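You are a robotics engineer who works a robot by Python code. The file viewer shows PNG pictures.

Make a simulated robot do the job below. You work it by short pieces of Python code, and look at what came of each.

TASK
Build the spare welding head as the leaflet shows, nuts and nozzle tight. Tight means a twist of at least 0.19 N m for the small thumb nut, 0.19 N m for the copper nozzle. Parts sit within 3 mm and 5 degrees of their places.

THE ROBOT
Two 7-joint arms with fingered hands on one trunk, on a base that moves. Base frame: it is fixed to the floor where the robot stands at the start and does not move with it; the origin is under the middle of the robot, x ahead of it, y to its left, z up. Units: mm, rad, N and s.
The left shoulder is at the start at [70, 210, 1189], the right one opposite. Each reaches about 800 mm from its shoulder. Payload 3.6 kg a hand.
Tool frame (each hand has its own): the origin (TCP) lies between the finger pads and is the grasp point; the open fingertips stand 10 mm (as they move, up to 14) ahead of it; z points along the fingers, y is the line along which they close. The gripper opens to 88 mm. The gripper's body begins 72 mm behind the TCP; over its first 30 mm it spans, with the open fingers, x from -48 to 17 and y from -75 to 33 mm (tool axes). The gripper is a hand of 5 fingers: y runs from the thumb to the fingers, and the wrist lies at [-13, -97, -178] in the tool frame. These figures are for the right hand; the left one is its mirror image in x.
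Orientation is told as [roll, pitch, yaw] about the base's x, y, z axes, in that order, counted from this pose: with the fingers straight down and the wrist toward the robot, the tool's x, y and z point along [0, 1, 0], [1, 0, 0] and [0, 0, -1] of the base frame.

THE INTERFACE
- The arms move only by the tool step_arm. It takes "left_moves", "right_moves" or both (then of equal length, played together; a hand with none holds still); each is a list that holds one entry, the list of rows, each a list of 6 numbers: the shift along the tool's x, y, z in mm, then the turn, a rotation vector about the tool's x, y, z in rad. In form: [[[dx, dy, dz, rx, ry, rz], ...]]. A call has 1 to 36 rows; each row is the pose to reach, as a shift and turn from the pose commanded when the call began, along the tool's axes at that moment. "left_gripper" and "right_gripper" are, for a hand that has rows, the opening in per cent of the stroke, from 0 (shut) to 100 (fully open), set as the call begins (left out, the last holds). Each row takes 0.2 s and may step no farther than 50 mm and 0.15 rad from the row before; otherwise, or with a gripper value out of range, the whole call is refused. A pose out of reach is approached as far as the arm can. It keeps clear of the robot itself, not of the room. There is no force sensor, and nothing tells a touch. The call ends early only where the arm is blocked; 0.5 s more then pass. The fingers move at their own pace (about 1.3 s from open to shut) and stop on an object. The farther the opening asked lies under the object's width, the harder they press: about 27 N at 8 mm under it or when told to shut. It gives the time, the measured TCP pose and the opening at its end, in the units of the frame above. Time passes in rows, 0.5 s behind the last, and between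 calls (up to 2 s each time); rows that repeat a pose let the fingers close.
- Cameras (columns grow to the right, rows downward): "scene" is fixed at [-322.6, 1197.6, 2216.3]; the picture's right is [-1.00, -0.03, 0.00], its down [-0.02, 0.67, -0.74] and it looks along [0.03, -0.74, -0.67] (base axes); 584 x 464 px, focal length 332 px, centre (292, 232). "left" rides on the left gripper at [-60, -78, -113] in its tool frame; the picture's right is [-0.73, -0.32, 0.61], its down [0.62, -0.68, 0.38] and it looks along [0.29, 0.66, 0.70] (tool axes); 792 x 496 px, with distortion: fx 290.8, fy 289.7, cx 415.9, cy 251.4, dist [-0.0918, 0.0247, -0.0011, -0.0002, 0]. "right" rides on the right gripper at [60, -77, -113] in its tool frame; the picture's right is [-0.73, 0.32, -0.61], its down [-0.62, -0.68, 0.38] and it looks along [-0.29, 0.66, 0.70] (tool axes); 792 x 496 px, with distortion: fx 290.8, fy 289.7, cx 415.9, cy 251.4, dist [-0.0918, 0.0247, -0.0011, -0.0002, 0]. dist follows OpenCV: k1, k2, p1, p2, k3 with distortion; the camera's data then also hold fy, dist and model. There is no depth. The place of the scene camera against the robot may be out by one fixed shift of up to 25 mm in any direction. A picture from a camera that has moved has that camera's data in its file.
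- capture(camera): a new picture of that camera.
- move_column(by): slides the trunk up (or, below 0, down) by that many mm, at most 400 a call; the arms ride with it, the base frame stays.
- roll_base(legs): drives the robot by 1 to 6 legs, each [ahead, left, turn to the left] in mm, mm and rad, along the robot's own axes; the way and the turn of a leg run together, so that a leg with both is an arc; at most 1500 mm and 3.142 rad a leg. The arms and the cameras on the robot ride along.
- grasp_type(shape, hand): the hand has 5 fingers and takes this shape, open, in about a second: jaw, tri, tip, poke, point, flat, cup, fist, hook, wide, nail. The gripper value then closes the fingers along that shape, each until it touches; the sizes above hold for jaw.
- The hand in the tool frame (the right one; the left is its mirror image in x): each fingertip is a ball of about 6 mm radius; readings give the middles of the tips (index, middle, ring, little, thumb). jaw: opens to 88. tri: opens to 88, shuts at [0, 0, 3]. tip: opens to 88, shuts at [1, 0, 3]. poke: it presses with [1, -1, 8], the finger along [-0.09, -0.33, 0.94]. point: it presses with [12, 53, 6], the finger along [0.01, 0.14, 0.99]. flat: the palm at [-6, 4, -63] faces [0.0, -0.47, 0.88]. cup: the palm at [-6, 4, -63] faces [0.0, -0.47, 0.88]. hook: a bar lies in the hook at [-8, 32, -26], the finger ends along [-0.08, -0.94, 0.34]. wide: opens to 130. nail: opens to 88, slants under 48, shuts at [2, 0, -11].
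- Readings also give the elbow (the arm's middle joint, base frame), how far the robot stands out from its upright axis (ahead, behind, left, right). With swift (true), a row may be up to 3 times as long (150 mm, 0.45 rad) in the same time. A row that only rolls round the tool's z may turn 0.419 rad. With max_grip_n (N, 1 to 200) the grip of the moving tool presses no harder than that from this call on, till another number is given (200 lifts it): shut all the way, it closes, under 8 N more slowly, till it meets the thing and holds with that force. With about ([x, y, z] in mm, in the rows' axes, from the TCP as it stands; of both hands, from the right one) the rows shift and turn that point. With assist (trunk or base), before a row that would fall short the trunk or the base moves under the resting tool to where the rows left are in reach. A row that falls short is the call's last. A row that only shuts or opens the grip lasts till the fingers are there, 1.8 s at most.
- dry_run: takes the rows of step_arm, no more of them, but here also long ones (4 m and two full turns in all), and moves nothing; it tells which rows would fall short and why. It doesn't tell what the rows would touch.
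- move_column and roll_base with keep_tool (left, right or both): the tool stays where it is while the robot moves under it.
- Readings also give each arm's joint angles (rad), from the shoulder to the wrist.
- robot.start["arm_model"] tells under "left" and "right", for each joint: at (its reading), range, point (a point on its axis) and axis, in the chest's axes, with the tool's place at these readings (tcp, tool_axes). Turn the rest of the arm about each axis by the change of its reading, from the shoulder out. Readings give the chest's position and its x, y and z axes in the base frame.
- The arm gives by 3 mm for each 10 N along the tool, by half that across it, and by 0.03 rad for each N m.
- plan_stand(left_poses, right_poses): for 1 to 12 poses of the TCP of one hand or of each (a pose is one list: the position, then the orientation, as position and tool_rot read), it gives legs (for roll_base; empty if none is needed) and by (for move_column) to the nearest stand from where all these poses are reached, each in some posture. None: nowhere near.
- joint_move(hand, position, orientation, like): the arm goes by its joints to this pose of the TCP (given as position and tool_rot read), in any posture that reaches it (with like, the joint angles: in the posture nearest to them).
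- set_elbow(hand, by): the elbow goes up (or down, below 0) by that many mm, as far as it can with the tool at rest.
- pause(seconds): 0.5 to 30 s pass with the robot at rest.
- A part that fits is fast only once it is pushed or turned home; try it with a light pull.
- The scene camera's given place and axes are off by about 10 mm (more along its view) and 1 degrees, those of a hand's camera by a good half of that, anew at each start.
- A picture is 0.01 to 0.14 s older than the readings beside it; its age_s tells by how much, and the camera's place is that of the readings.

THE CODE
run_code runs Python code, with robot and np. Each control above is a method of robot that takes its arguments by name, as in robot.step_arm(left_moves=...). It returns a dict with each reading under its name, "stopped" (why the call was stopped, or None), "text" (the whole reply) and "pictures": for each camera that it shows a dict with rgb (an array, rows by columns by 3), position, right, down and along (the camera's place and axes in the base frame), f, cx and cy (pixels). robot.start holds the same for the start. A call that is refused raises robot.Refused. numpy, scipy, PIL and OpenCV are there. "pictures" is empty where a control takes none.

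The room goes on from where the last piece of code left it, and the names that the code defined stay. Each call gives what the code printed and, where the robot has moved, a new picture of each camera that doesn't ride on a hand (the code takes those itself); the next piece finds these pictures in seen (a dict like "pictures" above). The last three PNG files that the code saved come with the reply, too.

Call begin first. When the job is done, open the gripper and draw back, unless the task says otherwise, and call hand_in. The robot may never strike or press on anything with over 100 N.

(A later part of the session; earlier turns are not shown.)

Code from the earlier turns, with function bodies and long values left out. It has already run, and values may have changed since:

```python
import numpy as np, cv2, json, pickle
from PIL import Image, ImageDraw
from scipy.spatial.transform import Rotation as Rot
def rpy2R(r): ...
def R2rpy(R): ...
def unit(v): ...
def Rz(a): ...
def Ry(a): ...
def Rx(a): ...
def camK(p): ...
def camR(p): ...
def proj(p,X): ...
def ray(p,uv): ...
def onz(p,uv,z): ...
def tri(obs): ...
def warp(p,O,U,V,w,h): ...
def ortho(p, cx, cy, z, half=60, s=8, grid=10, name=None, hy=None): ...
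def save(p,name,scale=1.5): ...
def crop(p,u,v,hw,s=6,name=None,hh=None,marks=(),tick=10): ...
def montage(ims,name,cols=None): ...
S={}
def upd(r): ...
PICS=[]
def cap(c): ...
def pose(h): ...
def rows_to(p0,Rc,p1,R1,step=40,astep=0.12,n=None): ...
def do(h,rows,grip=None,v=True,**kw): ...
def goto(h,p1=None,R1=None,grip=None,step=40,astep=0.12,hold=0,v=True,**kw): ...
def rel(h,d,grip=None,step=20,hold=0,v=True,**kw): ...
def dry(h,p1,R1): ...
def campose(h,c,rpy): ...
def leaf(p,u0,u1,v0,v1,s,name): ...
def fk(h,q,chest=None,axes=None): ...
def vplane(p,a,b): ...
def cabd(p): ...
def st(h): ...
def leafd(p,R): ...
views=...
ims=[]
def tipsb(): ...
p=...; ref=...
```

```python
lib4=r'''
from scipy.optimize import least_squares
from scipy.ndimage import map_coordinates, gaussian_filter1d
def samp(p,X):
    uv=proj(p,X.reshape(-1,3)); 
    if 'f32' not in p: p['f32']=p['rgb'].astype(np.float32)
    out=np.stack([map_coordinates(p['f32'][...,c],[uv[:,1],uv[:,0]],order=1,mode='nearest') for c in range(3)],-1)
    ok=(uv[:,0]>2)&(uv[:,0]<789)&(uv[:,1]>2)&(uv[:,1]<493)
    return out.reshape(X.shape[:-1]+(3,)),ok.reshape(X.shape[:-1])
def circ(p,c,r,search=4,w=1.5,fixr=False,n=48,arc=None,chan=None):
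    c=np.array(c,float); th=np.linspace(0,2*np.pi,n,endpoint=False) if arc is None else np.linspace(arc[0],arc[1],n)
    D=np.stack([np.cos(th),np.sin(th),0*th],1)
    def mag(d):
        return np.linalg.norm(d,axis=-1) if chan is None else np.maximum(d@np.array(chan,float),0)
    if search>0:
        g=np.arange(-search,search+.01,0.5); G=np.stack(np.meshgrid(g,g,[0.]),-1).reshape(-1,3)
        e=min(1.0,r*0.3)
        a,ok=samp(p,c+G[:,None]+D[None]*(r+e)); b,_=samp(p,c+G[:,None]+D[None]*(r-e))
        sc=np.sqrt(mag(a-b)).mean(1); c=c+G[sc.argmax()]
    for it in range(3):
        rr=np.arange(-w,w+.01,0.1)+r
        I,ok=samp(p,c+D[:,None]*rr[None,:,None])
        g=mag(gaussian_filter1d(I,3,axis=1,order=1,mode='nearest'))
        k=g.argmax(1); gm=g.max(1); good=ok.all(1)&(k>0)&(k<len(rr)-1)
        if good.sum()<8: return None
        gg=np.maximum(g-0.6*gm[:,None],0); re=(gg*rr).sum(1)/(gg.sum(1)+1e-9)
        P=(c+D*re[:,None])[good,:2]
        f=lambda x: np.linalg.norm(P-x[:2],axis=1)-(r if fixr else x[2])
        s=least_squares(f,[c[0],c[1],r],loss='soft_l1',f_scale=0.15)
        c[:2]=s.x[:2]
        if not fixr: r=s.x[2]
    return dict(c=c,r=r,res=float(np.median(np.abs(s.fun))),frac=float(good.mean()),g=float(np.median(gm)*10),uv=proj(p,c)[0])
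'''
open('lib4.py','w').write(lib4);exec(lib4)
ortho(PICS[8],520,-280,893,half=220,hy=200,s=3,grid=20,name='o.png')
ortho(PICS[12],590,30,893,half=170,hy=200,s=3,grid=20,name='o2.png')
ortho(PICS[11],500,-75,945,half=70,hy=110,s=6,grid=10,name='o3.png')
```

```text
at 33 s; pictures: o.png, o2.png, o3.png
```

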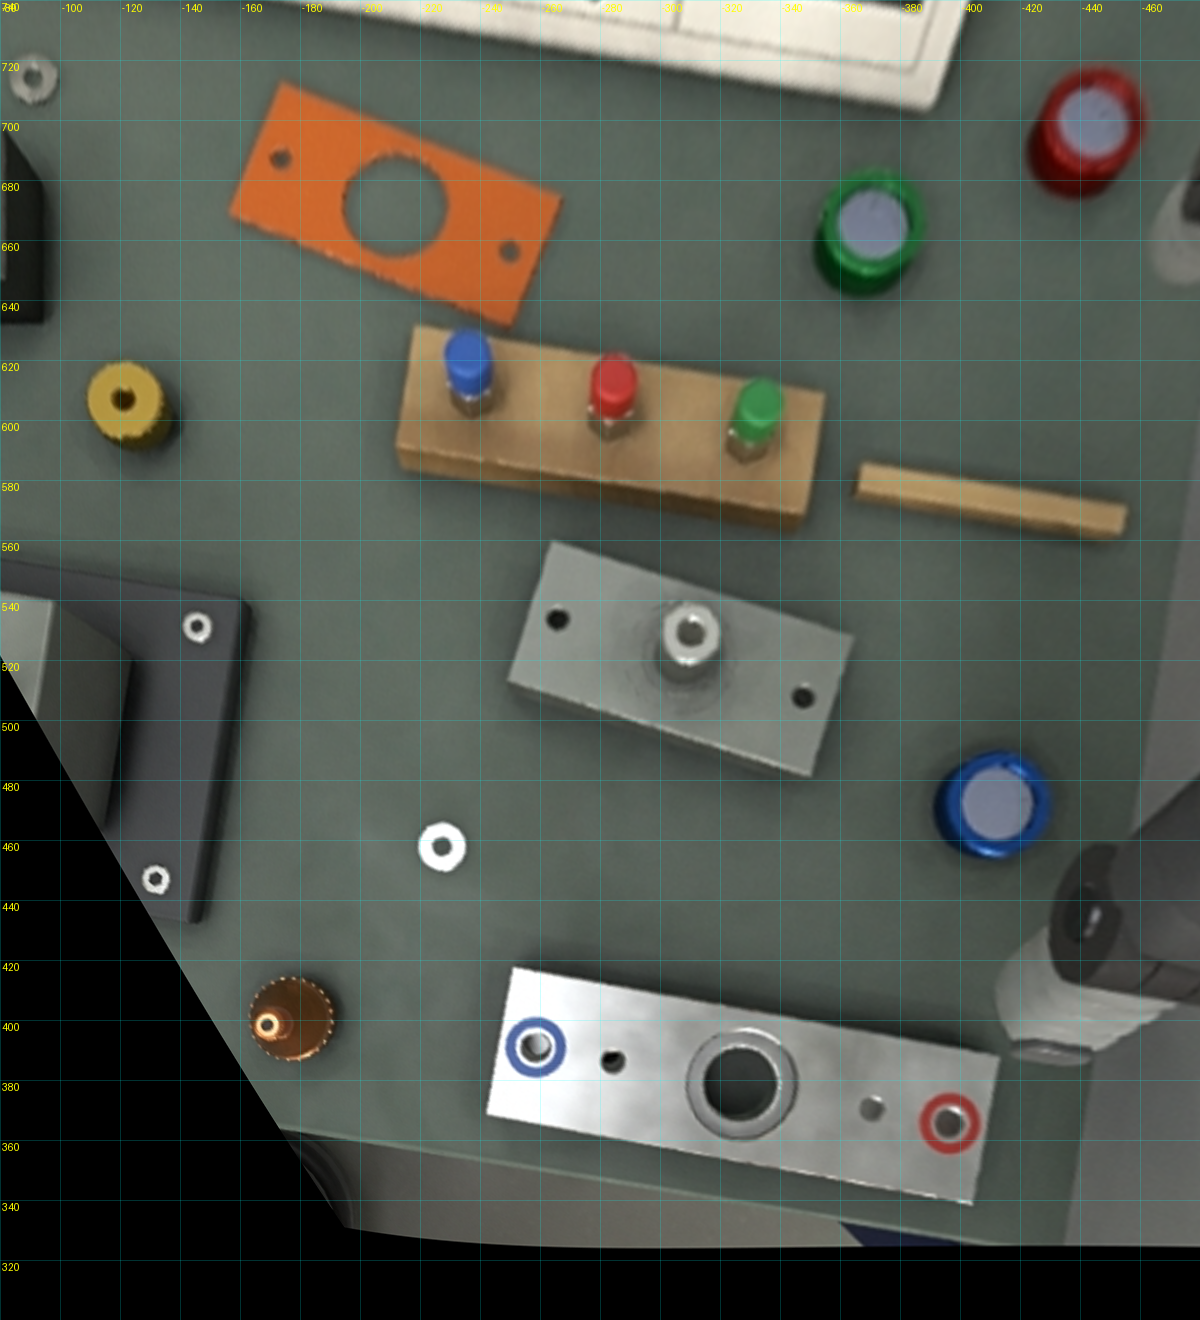

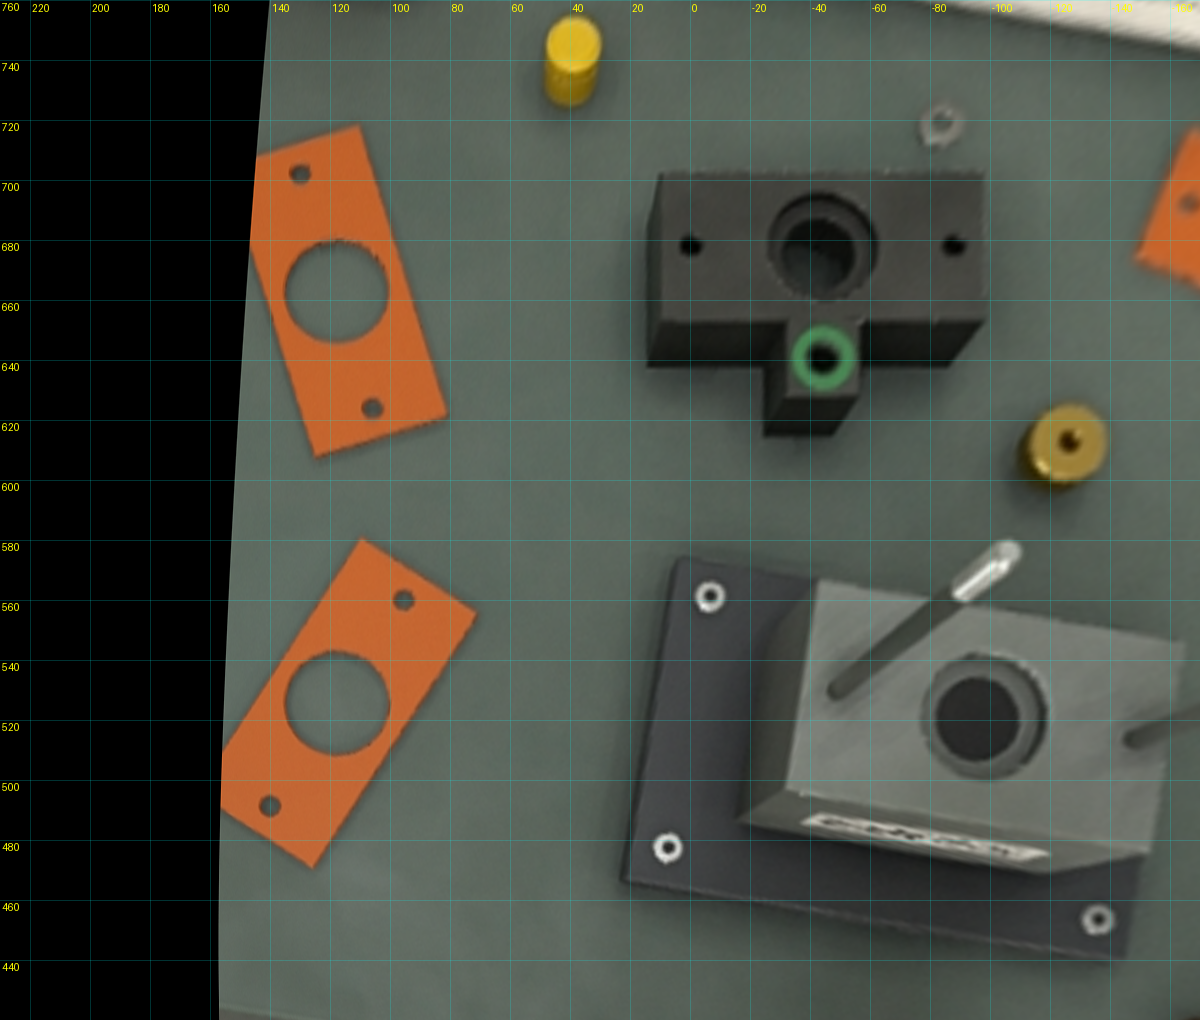

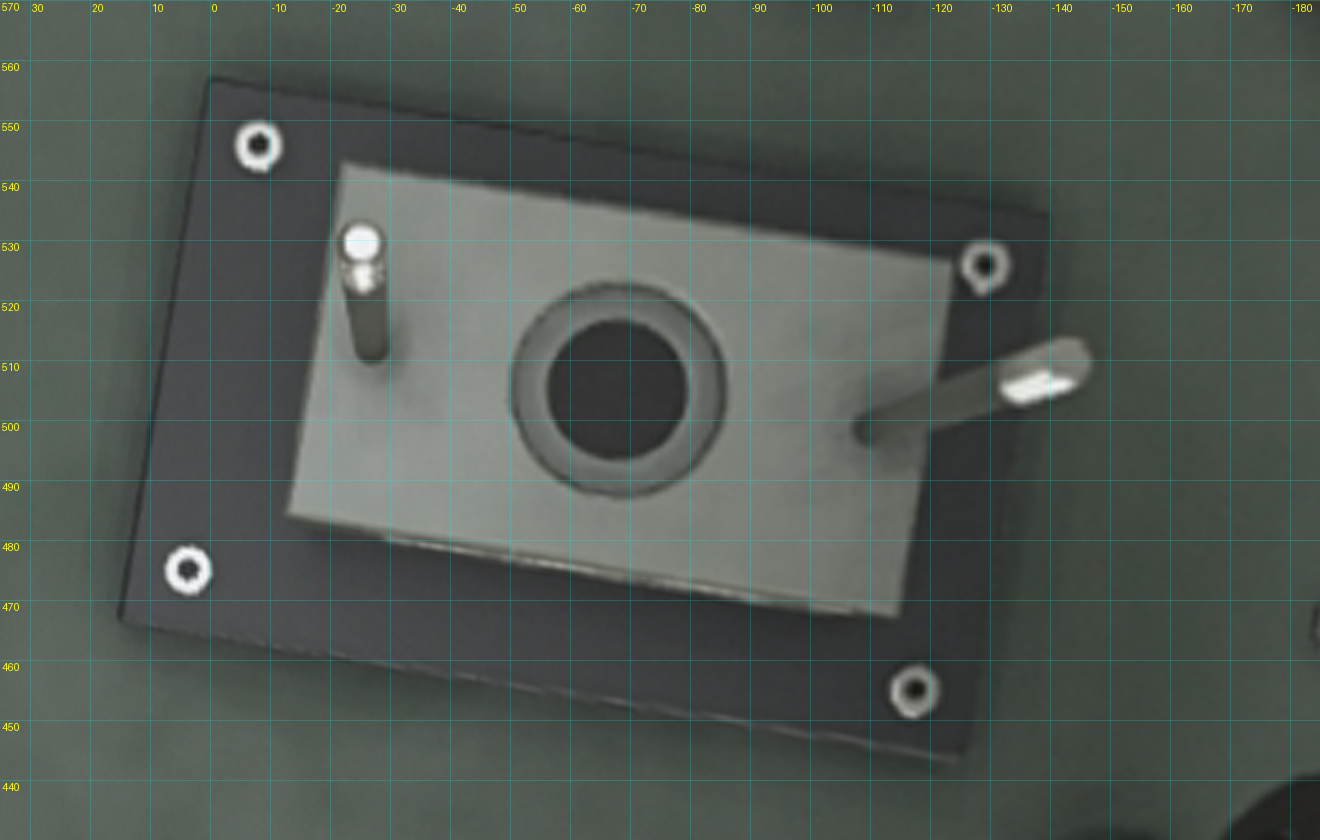

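```python
OR=[-1,0,1]
FE={ # name: (x,y,z,r,chan)
'gA':(522,115,894,17.3,[1,0,-1]),'gA1':(557,93,894,3.5,[1,0,-1]),'gA2':(488,138,894,3.5,[1,0,-1]),
'gB':(659,116,894,17.3,[1,0,-1]),'gB1':(698,128,894,3.5,[1,0,-1]),'gB2':(620,104,894,3.5,[1,0,-1]),
'gC':(672,-211,894,17.3,[1,0,-1]),'gC1':(687,-173,894,3.5,[1,0,-1]),'gC2':(657,-249,894,3.5,[1,0,-1]),
's1':(554,-8,902,4.8,[-1,-1,-1]),'s2':(472,5,902,4.8,[-1,-1,-1]),'s3':(448,-133,902,4.8,[-1,-1,-1]),'s4':(531,-146,902,4.8,[-1,-1,-1]),
'w1':(457,-227,894.5,8,[-1,-1,-1]),'w2':(714,-88,894.5,8,[-1,-1,-1]),
'nut1':(603,-125,905,12.2,[-1,-1,1]),
'pblue':(389,-259,913,9,[1,0,-1]),'pred':(366,-386,913,9,[-1,1,0]),'pgreen':(625,-38,917,9.5,[1,-2,1]),
'tp1':(529,-266,907,3.6,[1,1,1]),'tp2':(504,-343,907,3.6,[1,1,1]),
'lb':(468,-404,905,11,[-1,-1,0]),'lg':(654,-365,905,11,[-1,0,-1]),'lr':(686,-434,905,11,[0,-1,-1]),
}
HM=np.zeros((496,792),np.uint8)
cv2.fillPoly(HM,[np.array([(415,232),(440,205),(495,180),(520,168),(560,178),(620,188),(792,228),(792,496),(680,496),(560,345),(470,395),(375,435),(345,428),(345,395),(420,330),(440,290),(430,262)],np.int32)],1)
HM=cv2.dilate(HM,np.ones((9,9),np.uint8))
def corrected(p,x):
    # x: 3 rot (cam axes), 3 shift (cam axes)
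    q=dict(p); Rc=np.array([p.get('right0',p['right']),p.get('down0',p['down']),p.get('along0',p['along'])]).T
    u,s_,vt=np.linalg.svd(Rc);Rc=u@vt
    Rn=Rc@Rot.from_rotvec(x[:3]).as_matrix()
    q['position']=np.array(p.get('position0',p['position']))+Rc@x[3:6]; q['right'],q['down'],q['along']=Rn.T
    return q
def detect(p,FE,search,mask=HM):
    out={}
    for k,(x,y,z,r,ch) in FE.items():
        th=np.linspace(0,6.28,12);uv=proj(p,np.c_[x+(r+2)*np.cos(th),y+(r+2)*np.sin(th),z+0*th])
        c=(np.array([x,y,z])-p['position'])@camR(p).T
        if c[2]<=0 or np.hypot(c[0],c[1])/c[2]>1.9: continue
        if (uv[:,0]<3).any() or (uv[:,0]>788).any() or (uv[:,1]<3).any() or (uv[:,1]>492).any(): continue
        if mask is not None and mask[uv[:,1].astype(int),uv[:,0].astype(int)].any(): continue
        o=circ(p,(x,y,z),r,search=search,w=1.8,chan=ch)
        if o and o['frac']>0.85 and o['res']<0.3 and abs(o['r']-r)<1.2 and o['g']>12: out[k]=o
    return out
ids=[1,3,4,5,6,7,8,9,10,11,12,13,17]
DET={i:detect(PICS[i],FE,8) for i in ids}
for i in ids: print(i,{k:(np.round(o['c'][:2]-FE[k][:2],1).tolist()) for k,o in DET[i].items()})
```

```text
1 {'gA': [-6.6, -3.8], 'gA1': [-6.9, -4.2], 'gA2': [-7.1, -4.4], 'gB': [-5.3, -4.5], 'gB1': [-5.3, -4.1], 'gB2': [-5.4, -4.3], 'gC': [-4.4, -1.6], 's2': [-5.0, -0.3], 's3': [-4.6, -3.0], 's4': [-5.4, -3.4], 'w1': [-3.7, -1.2], 'nut1': [-5.8, -1.7], 'pblue': [0.7, -0.8], 'pred': [-0.4, -4.2], 'pgreen': [-8.6, -5.9], 'tp1': [-3.7, -1.0], 'tp2': [-3.6, -2.7], 'lb': [-2.0, -4.8], 'lg': [-1.2, -3.4]}
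3 {'gC': [-3.1, 0.5], 'gC1': [-2.9, 0.0], 'gC2': [-3.4, 0.8], 's4': [-4.0, -2.8], 'w2': [-3.4, -3.1], 'nut1': [-4.6, -1.0], 'tp1': [-1.2, 1.7], 'tp2': [-0.8, 0.7], 'lg': [0.7, 0.6], 'lr': [1.3, -1.0]}
4 {'gB': [-2.2, -2.0], 'gB1': [-2.2, -2.1], 'gB2': [-2.1, -1.9], 'gC': [-1.6, 4.6], 'gC1': [-1.3, 4.3], 's1': [-2.1, 0.9], 's4': [-2.6, -0.4], 'w2': [-1.6, 1.5], 'nut1': [-2.8, 3.2], 'pgreen': [-5.3, -0.9], 'tp1': [0.0, 5.5], 'tp2': [0.0, 4.4]}
5 {'gC': [4.4, 5.4], 'gC1': [4.7, 4.6], 'gC2': [4.2, 5.9], 'w2': [4.1, 0.8], 'lg': [8.4, 7.0]}
6 {'lg': [7.6, 0.5], 'lr': [7.8, -0.2]}
7 {'gC': [2.7, -1.1], 'gC1': [3.1, -1.5], 'gC2': [2.5, -0.8], 'tp1': [4.5, 0.2], 'tp2': [4.9, -0.5], 'lg': [6.7, -1.0], 'lr': [7.1, -2.2]}
8 {'gC': [-1.4, -0.9], 'gC1': [-0.9, -1.0], 'gC2': [-1.7, -0.9], 's4': [-2.8, -3.0], 'w1': [0.8, -0.4], 'w2': [-1.3, -3.7], 'nut1': [-2.9, -1.7], 'pblue': [4.0, 0.1], 'pred': [3.2, -2.6], 'tp1': [-0.1, 0.2], 'tp2': [-0.2, -1.1], 'lb': [2.4, -2.9], 'lg': [2.3, -2.0], 'lr': [3.0, -3.8]}
9 {'gC': [-5.4, -1.6], 'gC1': [-4.6, -1.7], 'gC2': [-5.4, -1.6], 's2': [-4.6, -1.0], 's3': [-4.1, -3.2], 's4': [-5.4, -3.9], 'w1': [-3.0, -0.9], 'nut1': [-6.3, -2.4], 'pblue': [1.1, -0.7], 'pgreen': [-9.0, -7.0], 'tp1': [-3.7, -0.5], 'tp2': [-4.0, -1.7]}
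10 {'gA': [-2.4, -1.4], 'gA1': [-3.2, -1.6], 'gB': [-2.3, -2.3], 'gB1': [-2.1, -2.2], 'gB2': [-2.4, -2.3], 'gC': [-2.1, 3.1], 'gC1': [-1.7, 2.8], 'gC2': [-2.3, 3.4], 's2': [-1.4, 2.0], 's3': [-0.9, 0.3], 's4': [-2.2, -0.4], 'w1': [0.4, 4.2], 'w2': [-1.6, 0.3], 'nut1': [-3.1, 2.1], 'pred': [3.1, 0.5], 'pgreen': [-5.9, -2.2], 'tp1': [-0.6, 4.1]}
11 {'gC': [4.4, 6.7], 'gC1': [4.8, 6.3], 'gC2': [4.1, 7.0], 's1': [3.1, 3.5], 's2': [3.5, 4.0], 's3': [4.2, 2.4], 's4': [3.1, 1.8], 'w2': [4.2, 3.6], 'nut1': [2.8, 5.3], 'pgreen': [0.4, 1.2], 'tp1': [6.0, 7.4]}
12 {'gA': [3.5, 2.6], 'gA1': [2.6, 2.4], 'gA2': [3.3, 1.8], 'gB': [3.1, 1.7], 'gB1': [3.1, 1.7], 'gB2': [3.2, 1.8], 'gC': [3.7, 8.2], 'gC1': [4.5, 7.6], 'gC2': [3.7, 8.8], 's1': [3.5, 3.7], 's2': [4.3, 4.4], 's3': [4.8, 3.0], 'nut1': [2.5, 6.6], 'pgreen': [0.0, 2.7], 'lg': [7.5, 8.6], 'lr': [7.7, 7.9]}
13 {'gA1': [-0.8, 0.2], 'gB': [0.3, -0.0], 'gB1': [0.6, 0.1], 'gB2': [0.1, -0.2], 'gC': [1.4, 5.1], 'gC1': [1.8, 5.0], 'gC2': [0.9, 5.4], 's1': [0.4, 2.0], 's2': [0.7, 2.6], 's3': [1.6, 0.8], 's4': [-0.7, -1.2], 'w2': [1.2, 2.3], 'nut1': [-0.2, 3.7], 'pred': [6.5, 1.5], 'pgreen': [-2.9, -0.1], 'tp1': [2.8, 5.9]}
17 {'gA1': [-1.2, 0.2], 'gB': [-0.4, -0.1], 'gB1': [-0.5, 0.0], 'gB2': [-0.4, -0.3], 'gC': [1.1, 5.7], 'gC1': [1.6, 5.3], 'gC2': [0.7, 6.0], 's1': [0.1, 2.2], 's2': [0.6, 2.8], 's3': [1.5, 1.0], 's4': [-0.8, -0.2], 'w2': [0.6, 2.7], 'nut1': [-0.5, 4.2], 'pred': [6.6, 1.6], 'pgreen': [-3.3, 0.3], 'tp1': [2.5, 6.0]}
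at 33 s; pictures: none, as the robot has not moved
```

```python
def BA(DET,FE,x0,sp=0.7,sr=0.002,spx=0.25,fixed=None):
    ids=list(DET); names=[k for k in FE if sum(k in DET[i] for i in ids)>=2]
    cams=sorted({PICS[i]['cam'] for i in ids})
    X0=np.array([FE[k][:3] for k in names],float); nc=6*len(cams)
    idx={i:[names.index(k) for k in DET[i] if k in names] for i in ids}
    UV={i:np.array([DET[i][k]['uv'] for k in DET[i] if k in names]).reshape(-1,2) for i in ids}
    def f(v):
        X=v[nc:nc+3*len(names)].reshape(-1,3); E=v[nc+3*len(names):].reshape(-1,6); out=[]
        for j,i in enumerate(ids):
            c=cams.index(PICS[i]['cam'])
            if len(idx[i]): out.append(((proj(corrected(PICS[i],v[6*c:6*c+6]+E[j]),X[idx[i]])-UV[i])/spx).ravel())
        out+= [(E[:,:3]/sr).ravel(),(E[:,3:]/sp).ravel(),(v[:nc].reshape(-1,6)/np.array([.012]*3+[7]*3)).ravel(),((X-X0)/20).ravel()]
        return np.concatenate(out)
    v0=np.r_[np.concatenate([x0[c] for c in cams]),X0.ravel(),np.zeros(6*len(ids))]
    s=least_squares(f,v0,loss='soft_l1',f_scale=2,x_scale='jac',max_nfev=60)
    v=s.x; cov=np.linalg.inv(s.jac.T@s.jac); sd=np.sqrt(np.diag(cov))
    X=v[nc:nc+3*len(names)].reshape(-1,3); E=v[nc+3*len(names):].reshape(-1,6)
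    n=sum(2*len(idx[i]) for i in ids)
    print('rms px',np.sqrt(np.mean(s.fun[:n]**2))*spx,'med',np.median(np.abs(s.fun[:n]))*spx)
    for c,cn in enumerate(cams): print(cn,'mount mrad',v[6*c:6*c+3]*1e3,'mm',v[6*c+3:6*c+6],'sd',sd[6*c:6*c+3]*1e3,sd[6*c+3:6*c+6])
    print('E rms',E[:,:3].std(0)*1e3,E[:,3:].std(0))
    return {cn:v[6*c:6*c+6] for c,cn in enumerate(cams)},dict(zip(names,X)),dict(zip(ids,E))
MOUNT,XF,E=BA(DET,FE,{'right':np.zeros(6)})
for k in XF: FE[k]=tuple(XF[k])+FE[k][3:]
DET={i:detect(corrected(PICS[i],MOUNT['right']+E[i]),FE,2) for i in ids}
MOUNT,XF,E=BA(DET,FE,MOUNT)
for k in XF: 
    FE[k]=tuple(XF[k])+FE[k][3:]; print(k,XF[k],np.round(np.mean([DET[i][k]['r'] for i in ids if k in DET[i]]),2),sum(k in DET[i] for i in ids))
for i in E: print(i,E[i][:3]*1e3,E[i][3:])
```

```text
rms px 0.09862531032668825 med 0.040873715310738135
right mount mrad [-3.24  1.59  4.39] mm [4.36 1.05 5.45] sd [1.77 1.9  1.98] [1.23 1.03 1.13]
E rms [0.82 0.78 0.68] [0.53 0.33 0.32]
rms px 0.09503821030763383 med 0.03882144903624862
right mount mrad [-3.47  1.76  5.15] mm [3.4 1.6 6.5] sd [1.68 1.86 2.01] [1.19 1.01 1.12]
E rms [0.65 0.76 0.71] [0.51 0.27 0.28]
gA [526.89 111.92 882.73] 17.62 3
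gA1 [561.92  88.88 882.72] 3.21 5
gA2 [491.89 134.98 882.73] 3.31 2
gB [667.48 111.29 882.83] 17.57 6
gB1 [707.4  123.32 883.09] 3.19 6
gB2 [627.27  99.16 882.91] 3.2 6
gC [ 680.08 -218.65  881.8 ] 17.43 12
gC1 [ 696.06 -179.96  882.06] 3.18 11
gC2 [ 664.13 -257.43  881.71] 3.23 11
s1 [557.78 -12.74 894.12] 4.64 5
s2 [475.14   1.67 894.1 ] 4.64 7
s3 [ 450.56 -140.08  893.64] 4.7 7
s4 [ 532.98 -154.58  894.27] 4.92 9
w1 [ 461.56 -233.    882.13] 7.79 5
w2 [724.05 -95.65 882.49] 7.64 8
nut1 [ 607.81 -131.03  893.97] 12.28 10
pblue [ 395.24 -265.03  904.78] 9.73 3
pred [ 370.04 -396.7   904.28] 9.91 3
pgreen [629.05 -46.2  905.18] 10.05 8
tp1 [ 533.98 -273.03  895.83] 3.2 10
tp2 [ 508.   -353.07  895.58] 3.19 6
lb [ 473.32 -417.55  892.38] 11.61 2
lg [ 664.96 -377.88  892.1 ] 11.24 7
lr [ 698.34 -451.11  891.79] 11.32 5
1 [-0.69  0.05  0.25] [-0.59 -0.04 -0.  ]
3 [0.28 0.84 0.37] [ 0.01 -0.11  0.52]
4 [ 1.23 -1.24 -0.26] [-0.43 -0.32  0.09]
5 [-0.22 -0.39 -1.72] [ 0.27  0.55 -0.11]
6 [0.13 0.24 0.51] [-0.05 -0.14  0.26]
7 [ 0.23 -0.15  0.08] [-0.13 -0.14 -0.39]
8 [-0.22  0.    0.19] [ 0.19 -0.19  0.47]
9 [ 0.23  0.01 -0.3 ] [-0.04 -0.12  0.  ]
10 [ 1.01 -0.94 -0.73] [ 0.6   0.63 -0.27]
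11 [-0.48  1.76  0.12] [1.09 0.17 0.1 ]
12 [ 0.29 -0.81 -0.2 ] [ 0.42  0.02 -0.41]
13 [-1.12  0.68  0.29] [-0.98 -0.17 -0.03]
17 [-0.75  0.06  1.5 ] [-0.26 -0.04 -0.15]
at 33 s; pictures: none, as the robot has not moved
```

```python
import time
lib5=r'''
CMD={}
def dtips(h,row=(0,0,0,0,0,0)):
    r=robot.dry_run(**{h+'_moves':[[list(map(float,row))]]}); return np.array(r[h+' fingertips at the last pose, as now bent (base frame)'])
def sync(h):
    # commanded pose, taken from the measured one
    CMD[h]=pose(h)
def do(h,rows,grip=None,v=True,**kw):
    a={h+'_moves':[[list(map(float,r)) for r in rows]]}
    if grip is not None: a[h+'_gripper']=float(np.clip(grip,0,100))
    r=upd(robot.step_arm(**a,**kw)); S['text']=r['text']
    p0,Rc=CMD[h]; e=np.array(rows[-1],float); Rn=Rc@Rot.from_rotvec(e[3:]).as_matrix()
    ab=np.array(kw.get('about',[0,0,0]),float)
    CMD[h]=(p0+Rc@(ab+e[:3])-Rn@ab,Rn)
    if r['stopped']: sync(h)
    if v or r['stopped']: print(st(h))
    return r
def dev(h):
    p,R=pose(h); return p-CMD[h][0], Rot.from_matrix(R@CMD[h][1].T).as_rotvec()
def st(h):
    d,a=dev(h)
    return f"t={S['t']:.0f} {h[0]} p={S[h+'_position']} r={S[h+'_tool_rot']} dev={np.round(d,1).tolist()} {np.round(a*1e3).astype(int).tolist()} open={S[h+'_opening']} q={np.round(S[h+'_joint angles'],2).tolist()}"+(f" cab={cabd(S['right_elbow']):.0f}" if h=='right' else '')+(f" STOP={S['stopped']}" if S['stopped'] else '')
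def asR(R1):
    R1=np.array(R1,float); return rpy2R(R1) if R1.ndim==1 else R1
class Stop(Exception): pass
def goto(h,p1=None,R1=None,grip=None,step=35,astep=0.11,hold=1,v=True,check=True,**kw):
    p0,Rc=CMD[h]
    p1=p0 if p1 is None else np.array(p1,float)
    R1=Rc if R1 is None else asR(R1)
    rows=rows_to(p0,Rc,p1,R1,step,astep)
    if len(rows)+hold>36: rows=rows_to(p0,Rc,p1,R1,n=36-hold)
    if check and (np.linalg.norm(p1-p0)>30 or np.linalg.norm(rows[-1][3:])>0.1):
        t=robot.dry_run(**{h+'_moves':[rows]})['text']
        if 'every row is in reach' not in t: raise Stop(t)
    r=do(h,rows+[rows[-1]]*hold,grip,v,**kw)
    if r['stopped']: raise Stop(r['stopped'])
    return r
def rel(h,d,step=10,**kw): return goto(h,CMD[h][0]+np.array(d,float),step=step,**kw)
def dry(h,p1,R1):
    p0,Rc=CMD[h]
    return robot.dry_run(**{h+'_moves':[rows_to(p0,Rc,np.array(p1,float),asR(R1))]})['text']
def cap(c):
    r=robot.capture(camera=c); upd(r); p=r['pictures'][c]
    p['cam']=c; p['id']=len(PICS)
    if c!='scene':
        for k in ('position','right','down','along'): p[k+'0']=np.array(p[k],float)
        p['tcp']=np.array(S[c+'_position']); p['R']=rpy2R(S[c+'_tool_rot']); p['cmd']=CMD.get(c); p['tips']=np.array(S[c+'_fingertips'])
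        p=corrected(p,MOUNT.get(c,np.zeros(6)))
    PICS.append(p); return p
'''
open('lib5.py','w').write(lib5);exec(lib5)
for p in PICS:
    for k in ('position','right','down','along'): p.setdefault(k+'0',np.array(p[k],float))
# estimate commanded pose by the dry run's fingertip report
def fitcmd(h):
    tips=np.array(S[h+'_fingertips']); p0,R0_=pose(h)
    rng=np.random.default_rng(1); rows=[np.r_[rng.uniform(-60,60,3),0,0,0] for k in range(10)]+[np.zeros(6)]
    obs=[dtips(h,r) for r in rows]
    def f(x):
        R=Rot.from_rotvec(x[3:]).as_matrix()@R0_
        return np.concatenate([((tips+r[:3])@R.T+p0+x[:3]-o).ravel() for r,o in zip(rows,obs)])
    s=least_squares(f,np.zeros(6)); print(h,'cmd-meas',s.x[:3],s.x[3:]*1e3,'rms',s.fun.std())
    return p0+s.x[:3],Rot.from_rotvec(s.x[3:]).as_matrix()@R0_
t0=time.time()
for h in ('left','right'): CMD[h]=fitcmd(h)
print(time.time()-t0)
```

```text
left cmd-meas [ 0.19 -1.42 -0.85] [2.05 0.1  0.49] rms 0.48607110453044194
right cmd-meas [ 0.48 -0.33 -0.78] [-3.86  1.61  2.7 ] rms 0.4272338097277361
1.3853516578674316
at 33 s; pictures: scene
```

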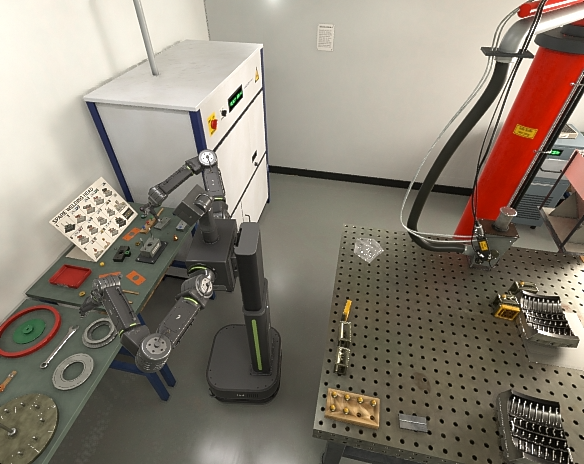

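```python
upd(robot.move_column(by=100))
for h in ('left','right'): CMD[h]=fitcmd(h)
views=[([500,-200,1130],[0,0.1,0.3]),([560,-220,1110],[0,0.25,0.8]),([560,-170,1110],[0.0,0.0,1.2]),([480,-150,1110],[-0.4,0.0,0.3]),([450,-200,1100],[0.3,0.0,0.0]),([470,-60,1110],[0,0.3,-0.6]),([520,20,1110],[0,0.1,-1.2])]
ims=[];new=[]
for tcp,rpy in views:
    try: goto('right',tcp,rpy)
    except Stop as e:
        print(tcp,str(e)[:300])
        if S['stopped']: break
        continue
    p=cap('right');ims.append(Image.fromarray(p['rgb']));new.append(p['id'])
montage(ims,'m.png',2);print(new)
```

```text
left cmd-meas [-0.11 -1.22  1.45] [ 2.05 -1.9   0.49] rms 0.48607110453045144
right cmd-meas [-0.29  0.15  1.03] [-3.29  1.72  3.29] rms 0.40721047775123015
t=37 r p=[500.5, -199.3, 1128.0] r=[0.003, 0.097, 0.3] dev=[0.5, 0.7, -2.0] [4, -2, 0] open=87.7 q=[-0.5, 1.9, 0.36, 1.78, 1.81, -0.81, 0.03] cab=155
t=39 r p=[560.6, -220.6, 1108.4] r=[0.003, 0.249, 0.8] dev=[0.6, -0.6, -1.6] [3, 1, -1] open=87.7 q=[-1.03, 2.18, 0.71, 1.2, 2.32, -1.05, -0.86] cab=217
t=41 r p=[558.3, -170.2, 1109.5] r=[-0.004, -0.005, 1.199] dev=[-1.7, -0.2, -0.5] [3, -6, -1] open=87.7 q=[-1.16, 2.14, 0.87, 1.2, 2.56, -1.11, -1.35] cab=212
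t=43 r p=[481.1, -148.1, 1110.2] r=[-0.402, -0.004, 0.296] dev=[1.1, 1.9, 0.2] [-1, -4, -4] open=87.7 q=[-0.49, 2.0, 0.27, 2.22, 0.9, -0.85, 0.82] cab=166
t=45 r p=[450.4, -200.0, 1100.2] r=[0.303, 0.003, -0.009] dev=[0.4, 0.0, 0.2] [3, 3, -9] open=87.7 q=[0.28, 1.82, -0.54, 1.98, 1.81, -0.55, 0.32] cab=129
t=47 r p=[469.1, -60.1, 1109.7] r=[0.003, 0.306, -0.599] dev=[-0.9, -0.1, -0.3] [6, 3, 0] open=87.7 q=[-0.69, 2.36, 0.51, 2.05, 1.59, -1.02, 1.64] cab=248
[520, 20, 1110] right hand would fall short: row 5, 6 (row 5: joint 2, 6 at its end (1 is at the shoulder); short by 8.0 mm and 0.052 rad; another posture of the arm reaches the last pose; with assist the robot looks for a place from which the rows are in reach)
right fingertips at the last pose, as now bent (base 
[21, 22, 23, 24, 25, 26]
at 47 s; pictures: scene, m.png
```

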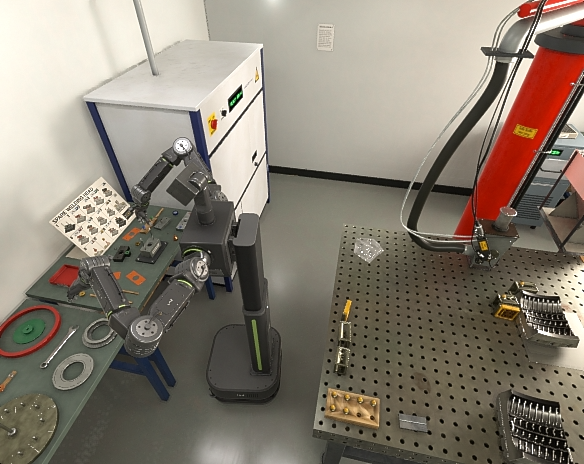

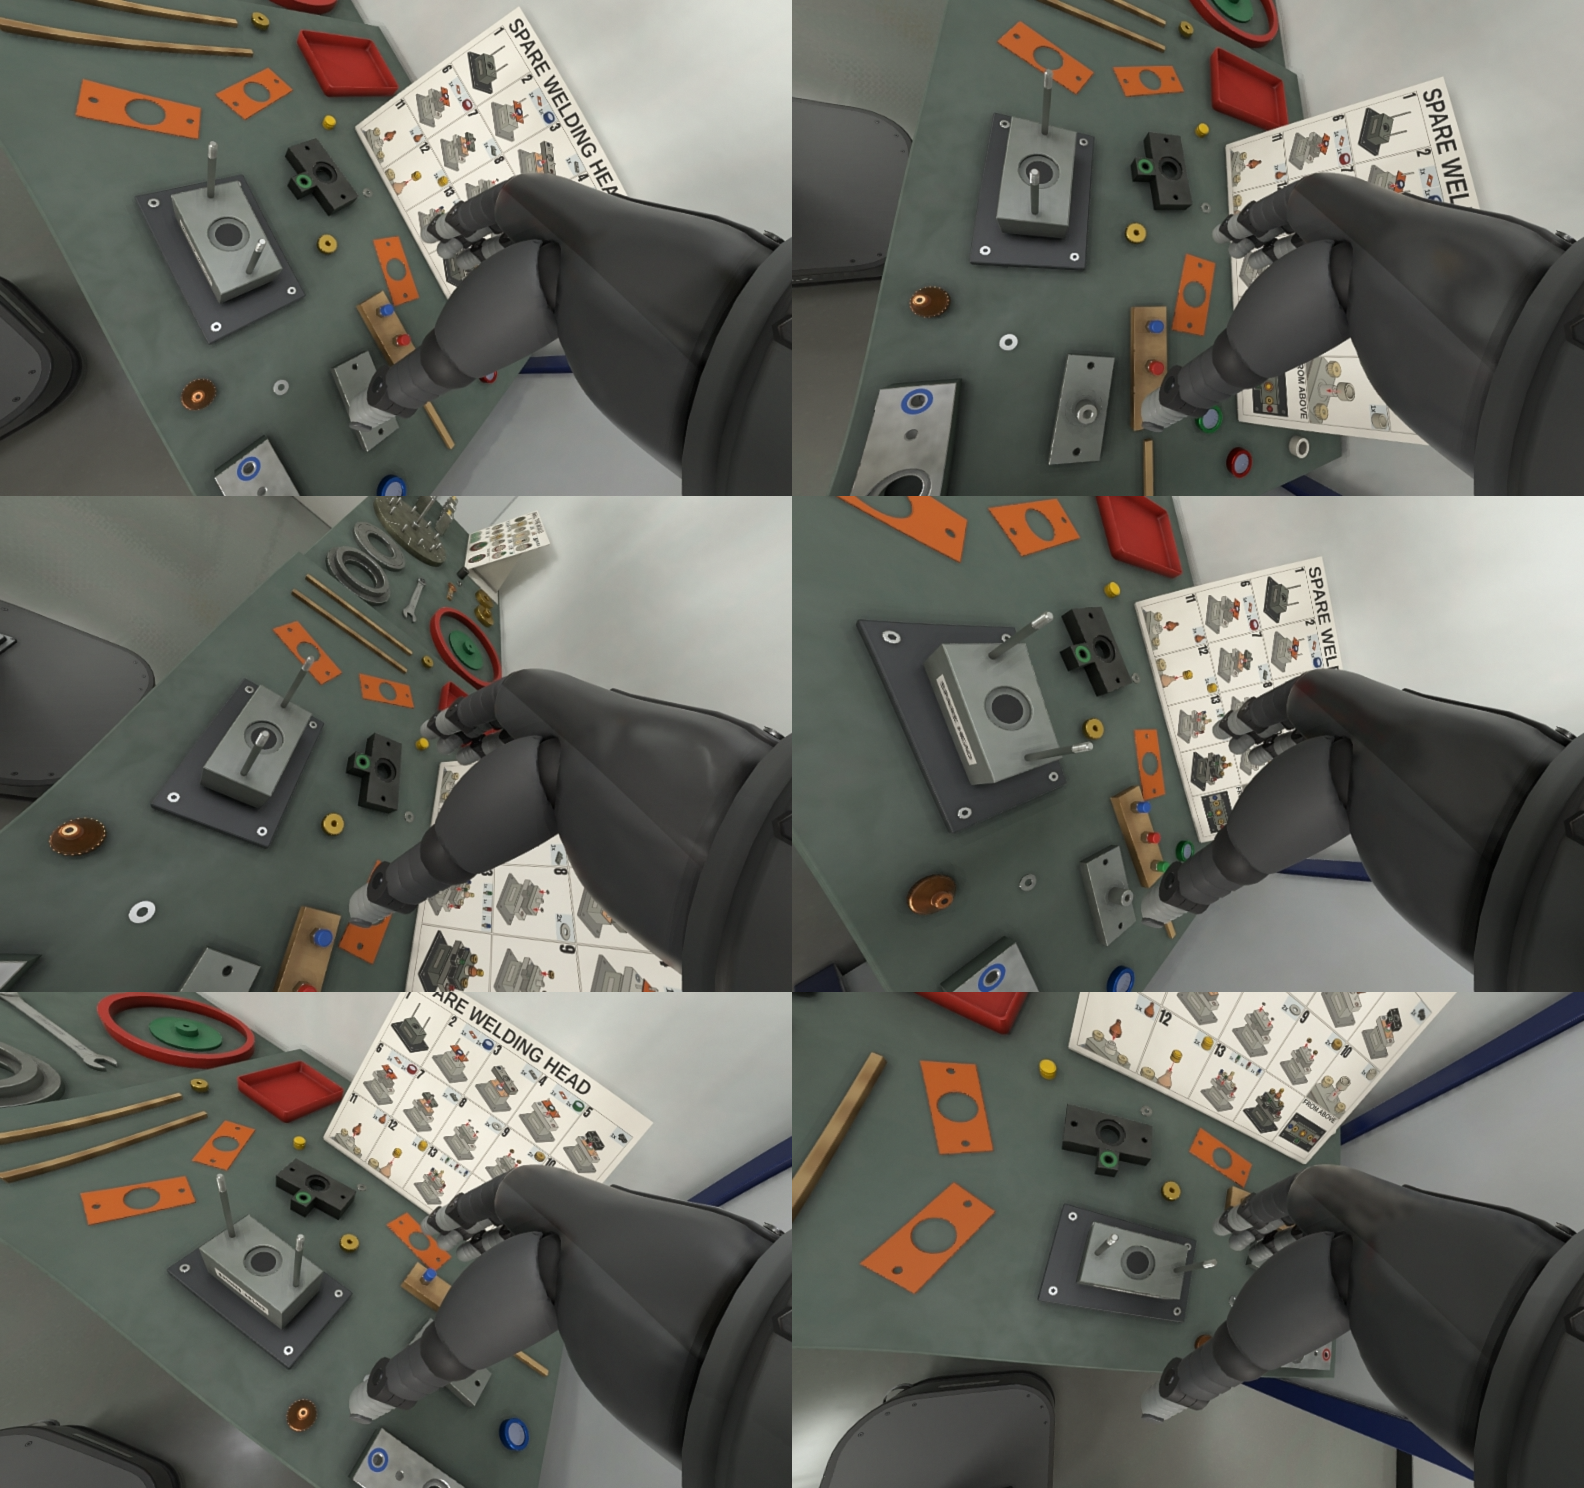

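```python
goto('right',[450,-280,1140],[0,0,-0.1])
views=[([480,250,1130],[0,0.0,-0.3]),([520,150,1100],[0,0.1,0.2]),([540,130,1110],[0,0.1,-0.7]),([560,100,1110],[0,0.0,-1.3]),([450,60,1120],[0.0,0.0,-0.2]),([480,60,1130],[-0.4,0.0,-0.6]),([500,150,1080],[-0.5,-0.3,-0.9])]
ims=[];newl=[]
for tcp,rpy in views:
    try: goto('left',tcp,rpy)
    except Stop as e:
        print(tcp,str(e)[:300])
        if S['stopped']: break
        continue
    p=cap('left');ims.append(Image.fromarray(p['rgb']));newl.append(p['id'])
montage(ims,'m.png',2);print(newl)
```

```text
t=49 r p=[451.0, -279.3, 1139.9] r=[-0.001, 0.001, -0.105] dev=[1.0, 0.7, -0.1] [-1, 1, -5] open=87.7 q=[0.37, 1.88, -0.51, 1.92, 1.54, -0.75, 0.44] cab=128
t=52 l p=[478.6, 247.7, 1130.7] r=[0.002, 0.0, -0.296] dev=[-1.4, -2.3, 0.7] [2, -1, 4] open=87.8 q=[2.09, 0.57, -2.09, 2.14, 1.14, -0.98, 1.45]
t=54 l p=[519.5, 150.5, 1101.8] r=[0.004, 0.101, 0.202] dev=[-0.5, 0.5, 1.8] [4, 2, 2] open=87.8 q=[1.95, 0.1, -2.0, 1.65, 1.37, -1.25, 1.8]
t=56 l p=[541.5, 130.0, 1111.3] r=[0.001, 0.102, -0.704] dev=[1.5, 0.0, 1.3] [2, 1, -4] open=87.8 q=[1.85, 0.23, -1.91, 1.55, 1.5, -0.87, 0.7]
t=58 l p=[560.4, 99.9, 1111.1] r=[0.001, -0.002, -1.302] dev=[0.4, -0.1, 1.1] [-2, -1, -2] open=87.8 q=[1.63, 0.2, -1.67, 1.26, 1.83, -0.88, -0.31]
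t=61 l p=[452.3, 60.3, 1120.8] r=[-0.003, -0.002, -0.199] dev=[2.3, 0.3, 0.8] [-3, -1, 1] open=87.8 q=[1.96, -0.03, -1.88, 1.77, 1.22, -1.22, 1.73]
t=63 l p=[480.2, 59.0, 1129.7] r=[-0.401, -0.001, -0.599] dev=[0.2, -1.0, -0.3] [-1, 0, 1] open=87.8 q=[1.76, 0.27, -1.79, 1.72, 1.37, -0.69, 1.15]
t=64 l p=[499.5, 148.4, 1079.6] r=[-0.495, -0.297, -0.901] dev=[-0.5, -1.6, -0.4] [5, -2, 0] open=87.8 q=[1.37, 0.62, -1.59, 1.71, 1.89, -0.46, -0.04]
[27, 28, 29, 30, 31, 32, 33]
at 64 s; pictures: scene, m.png
```

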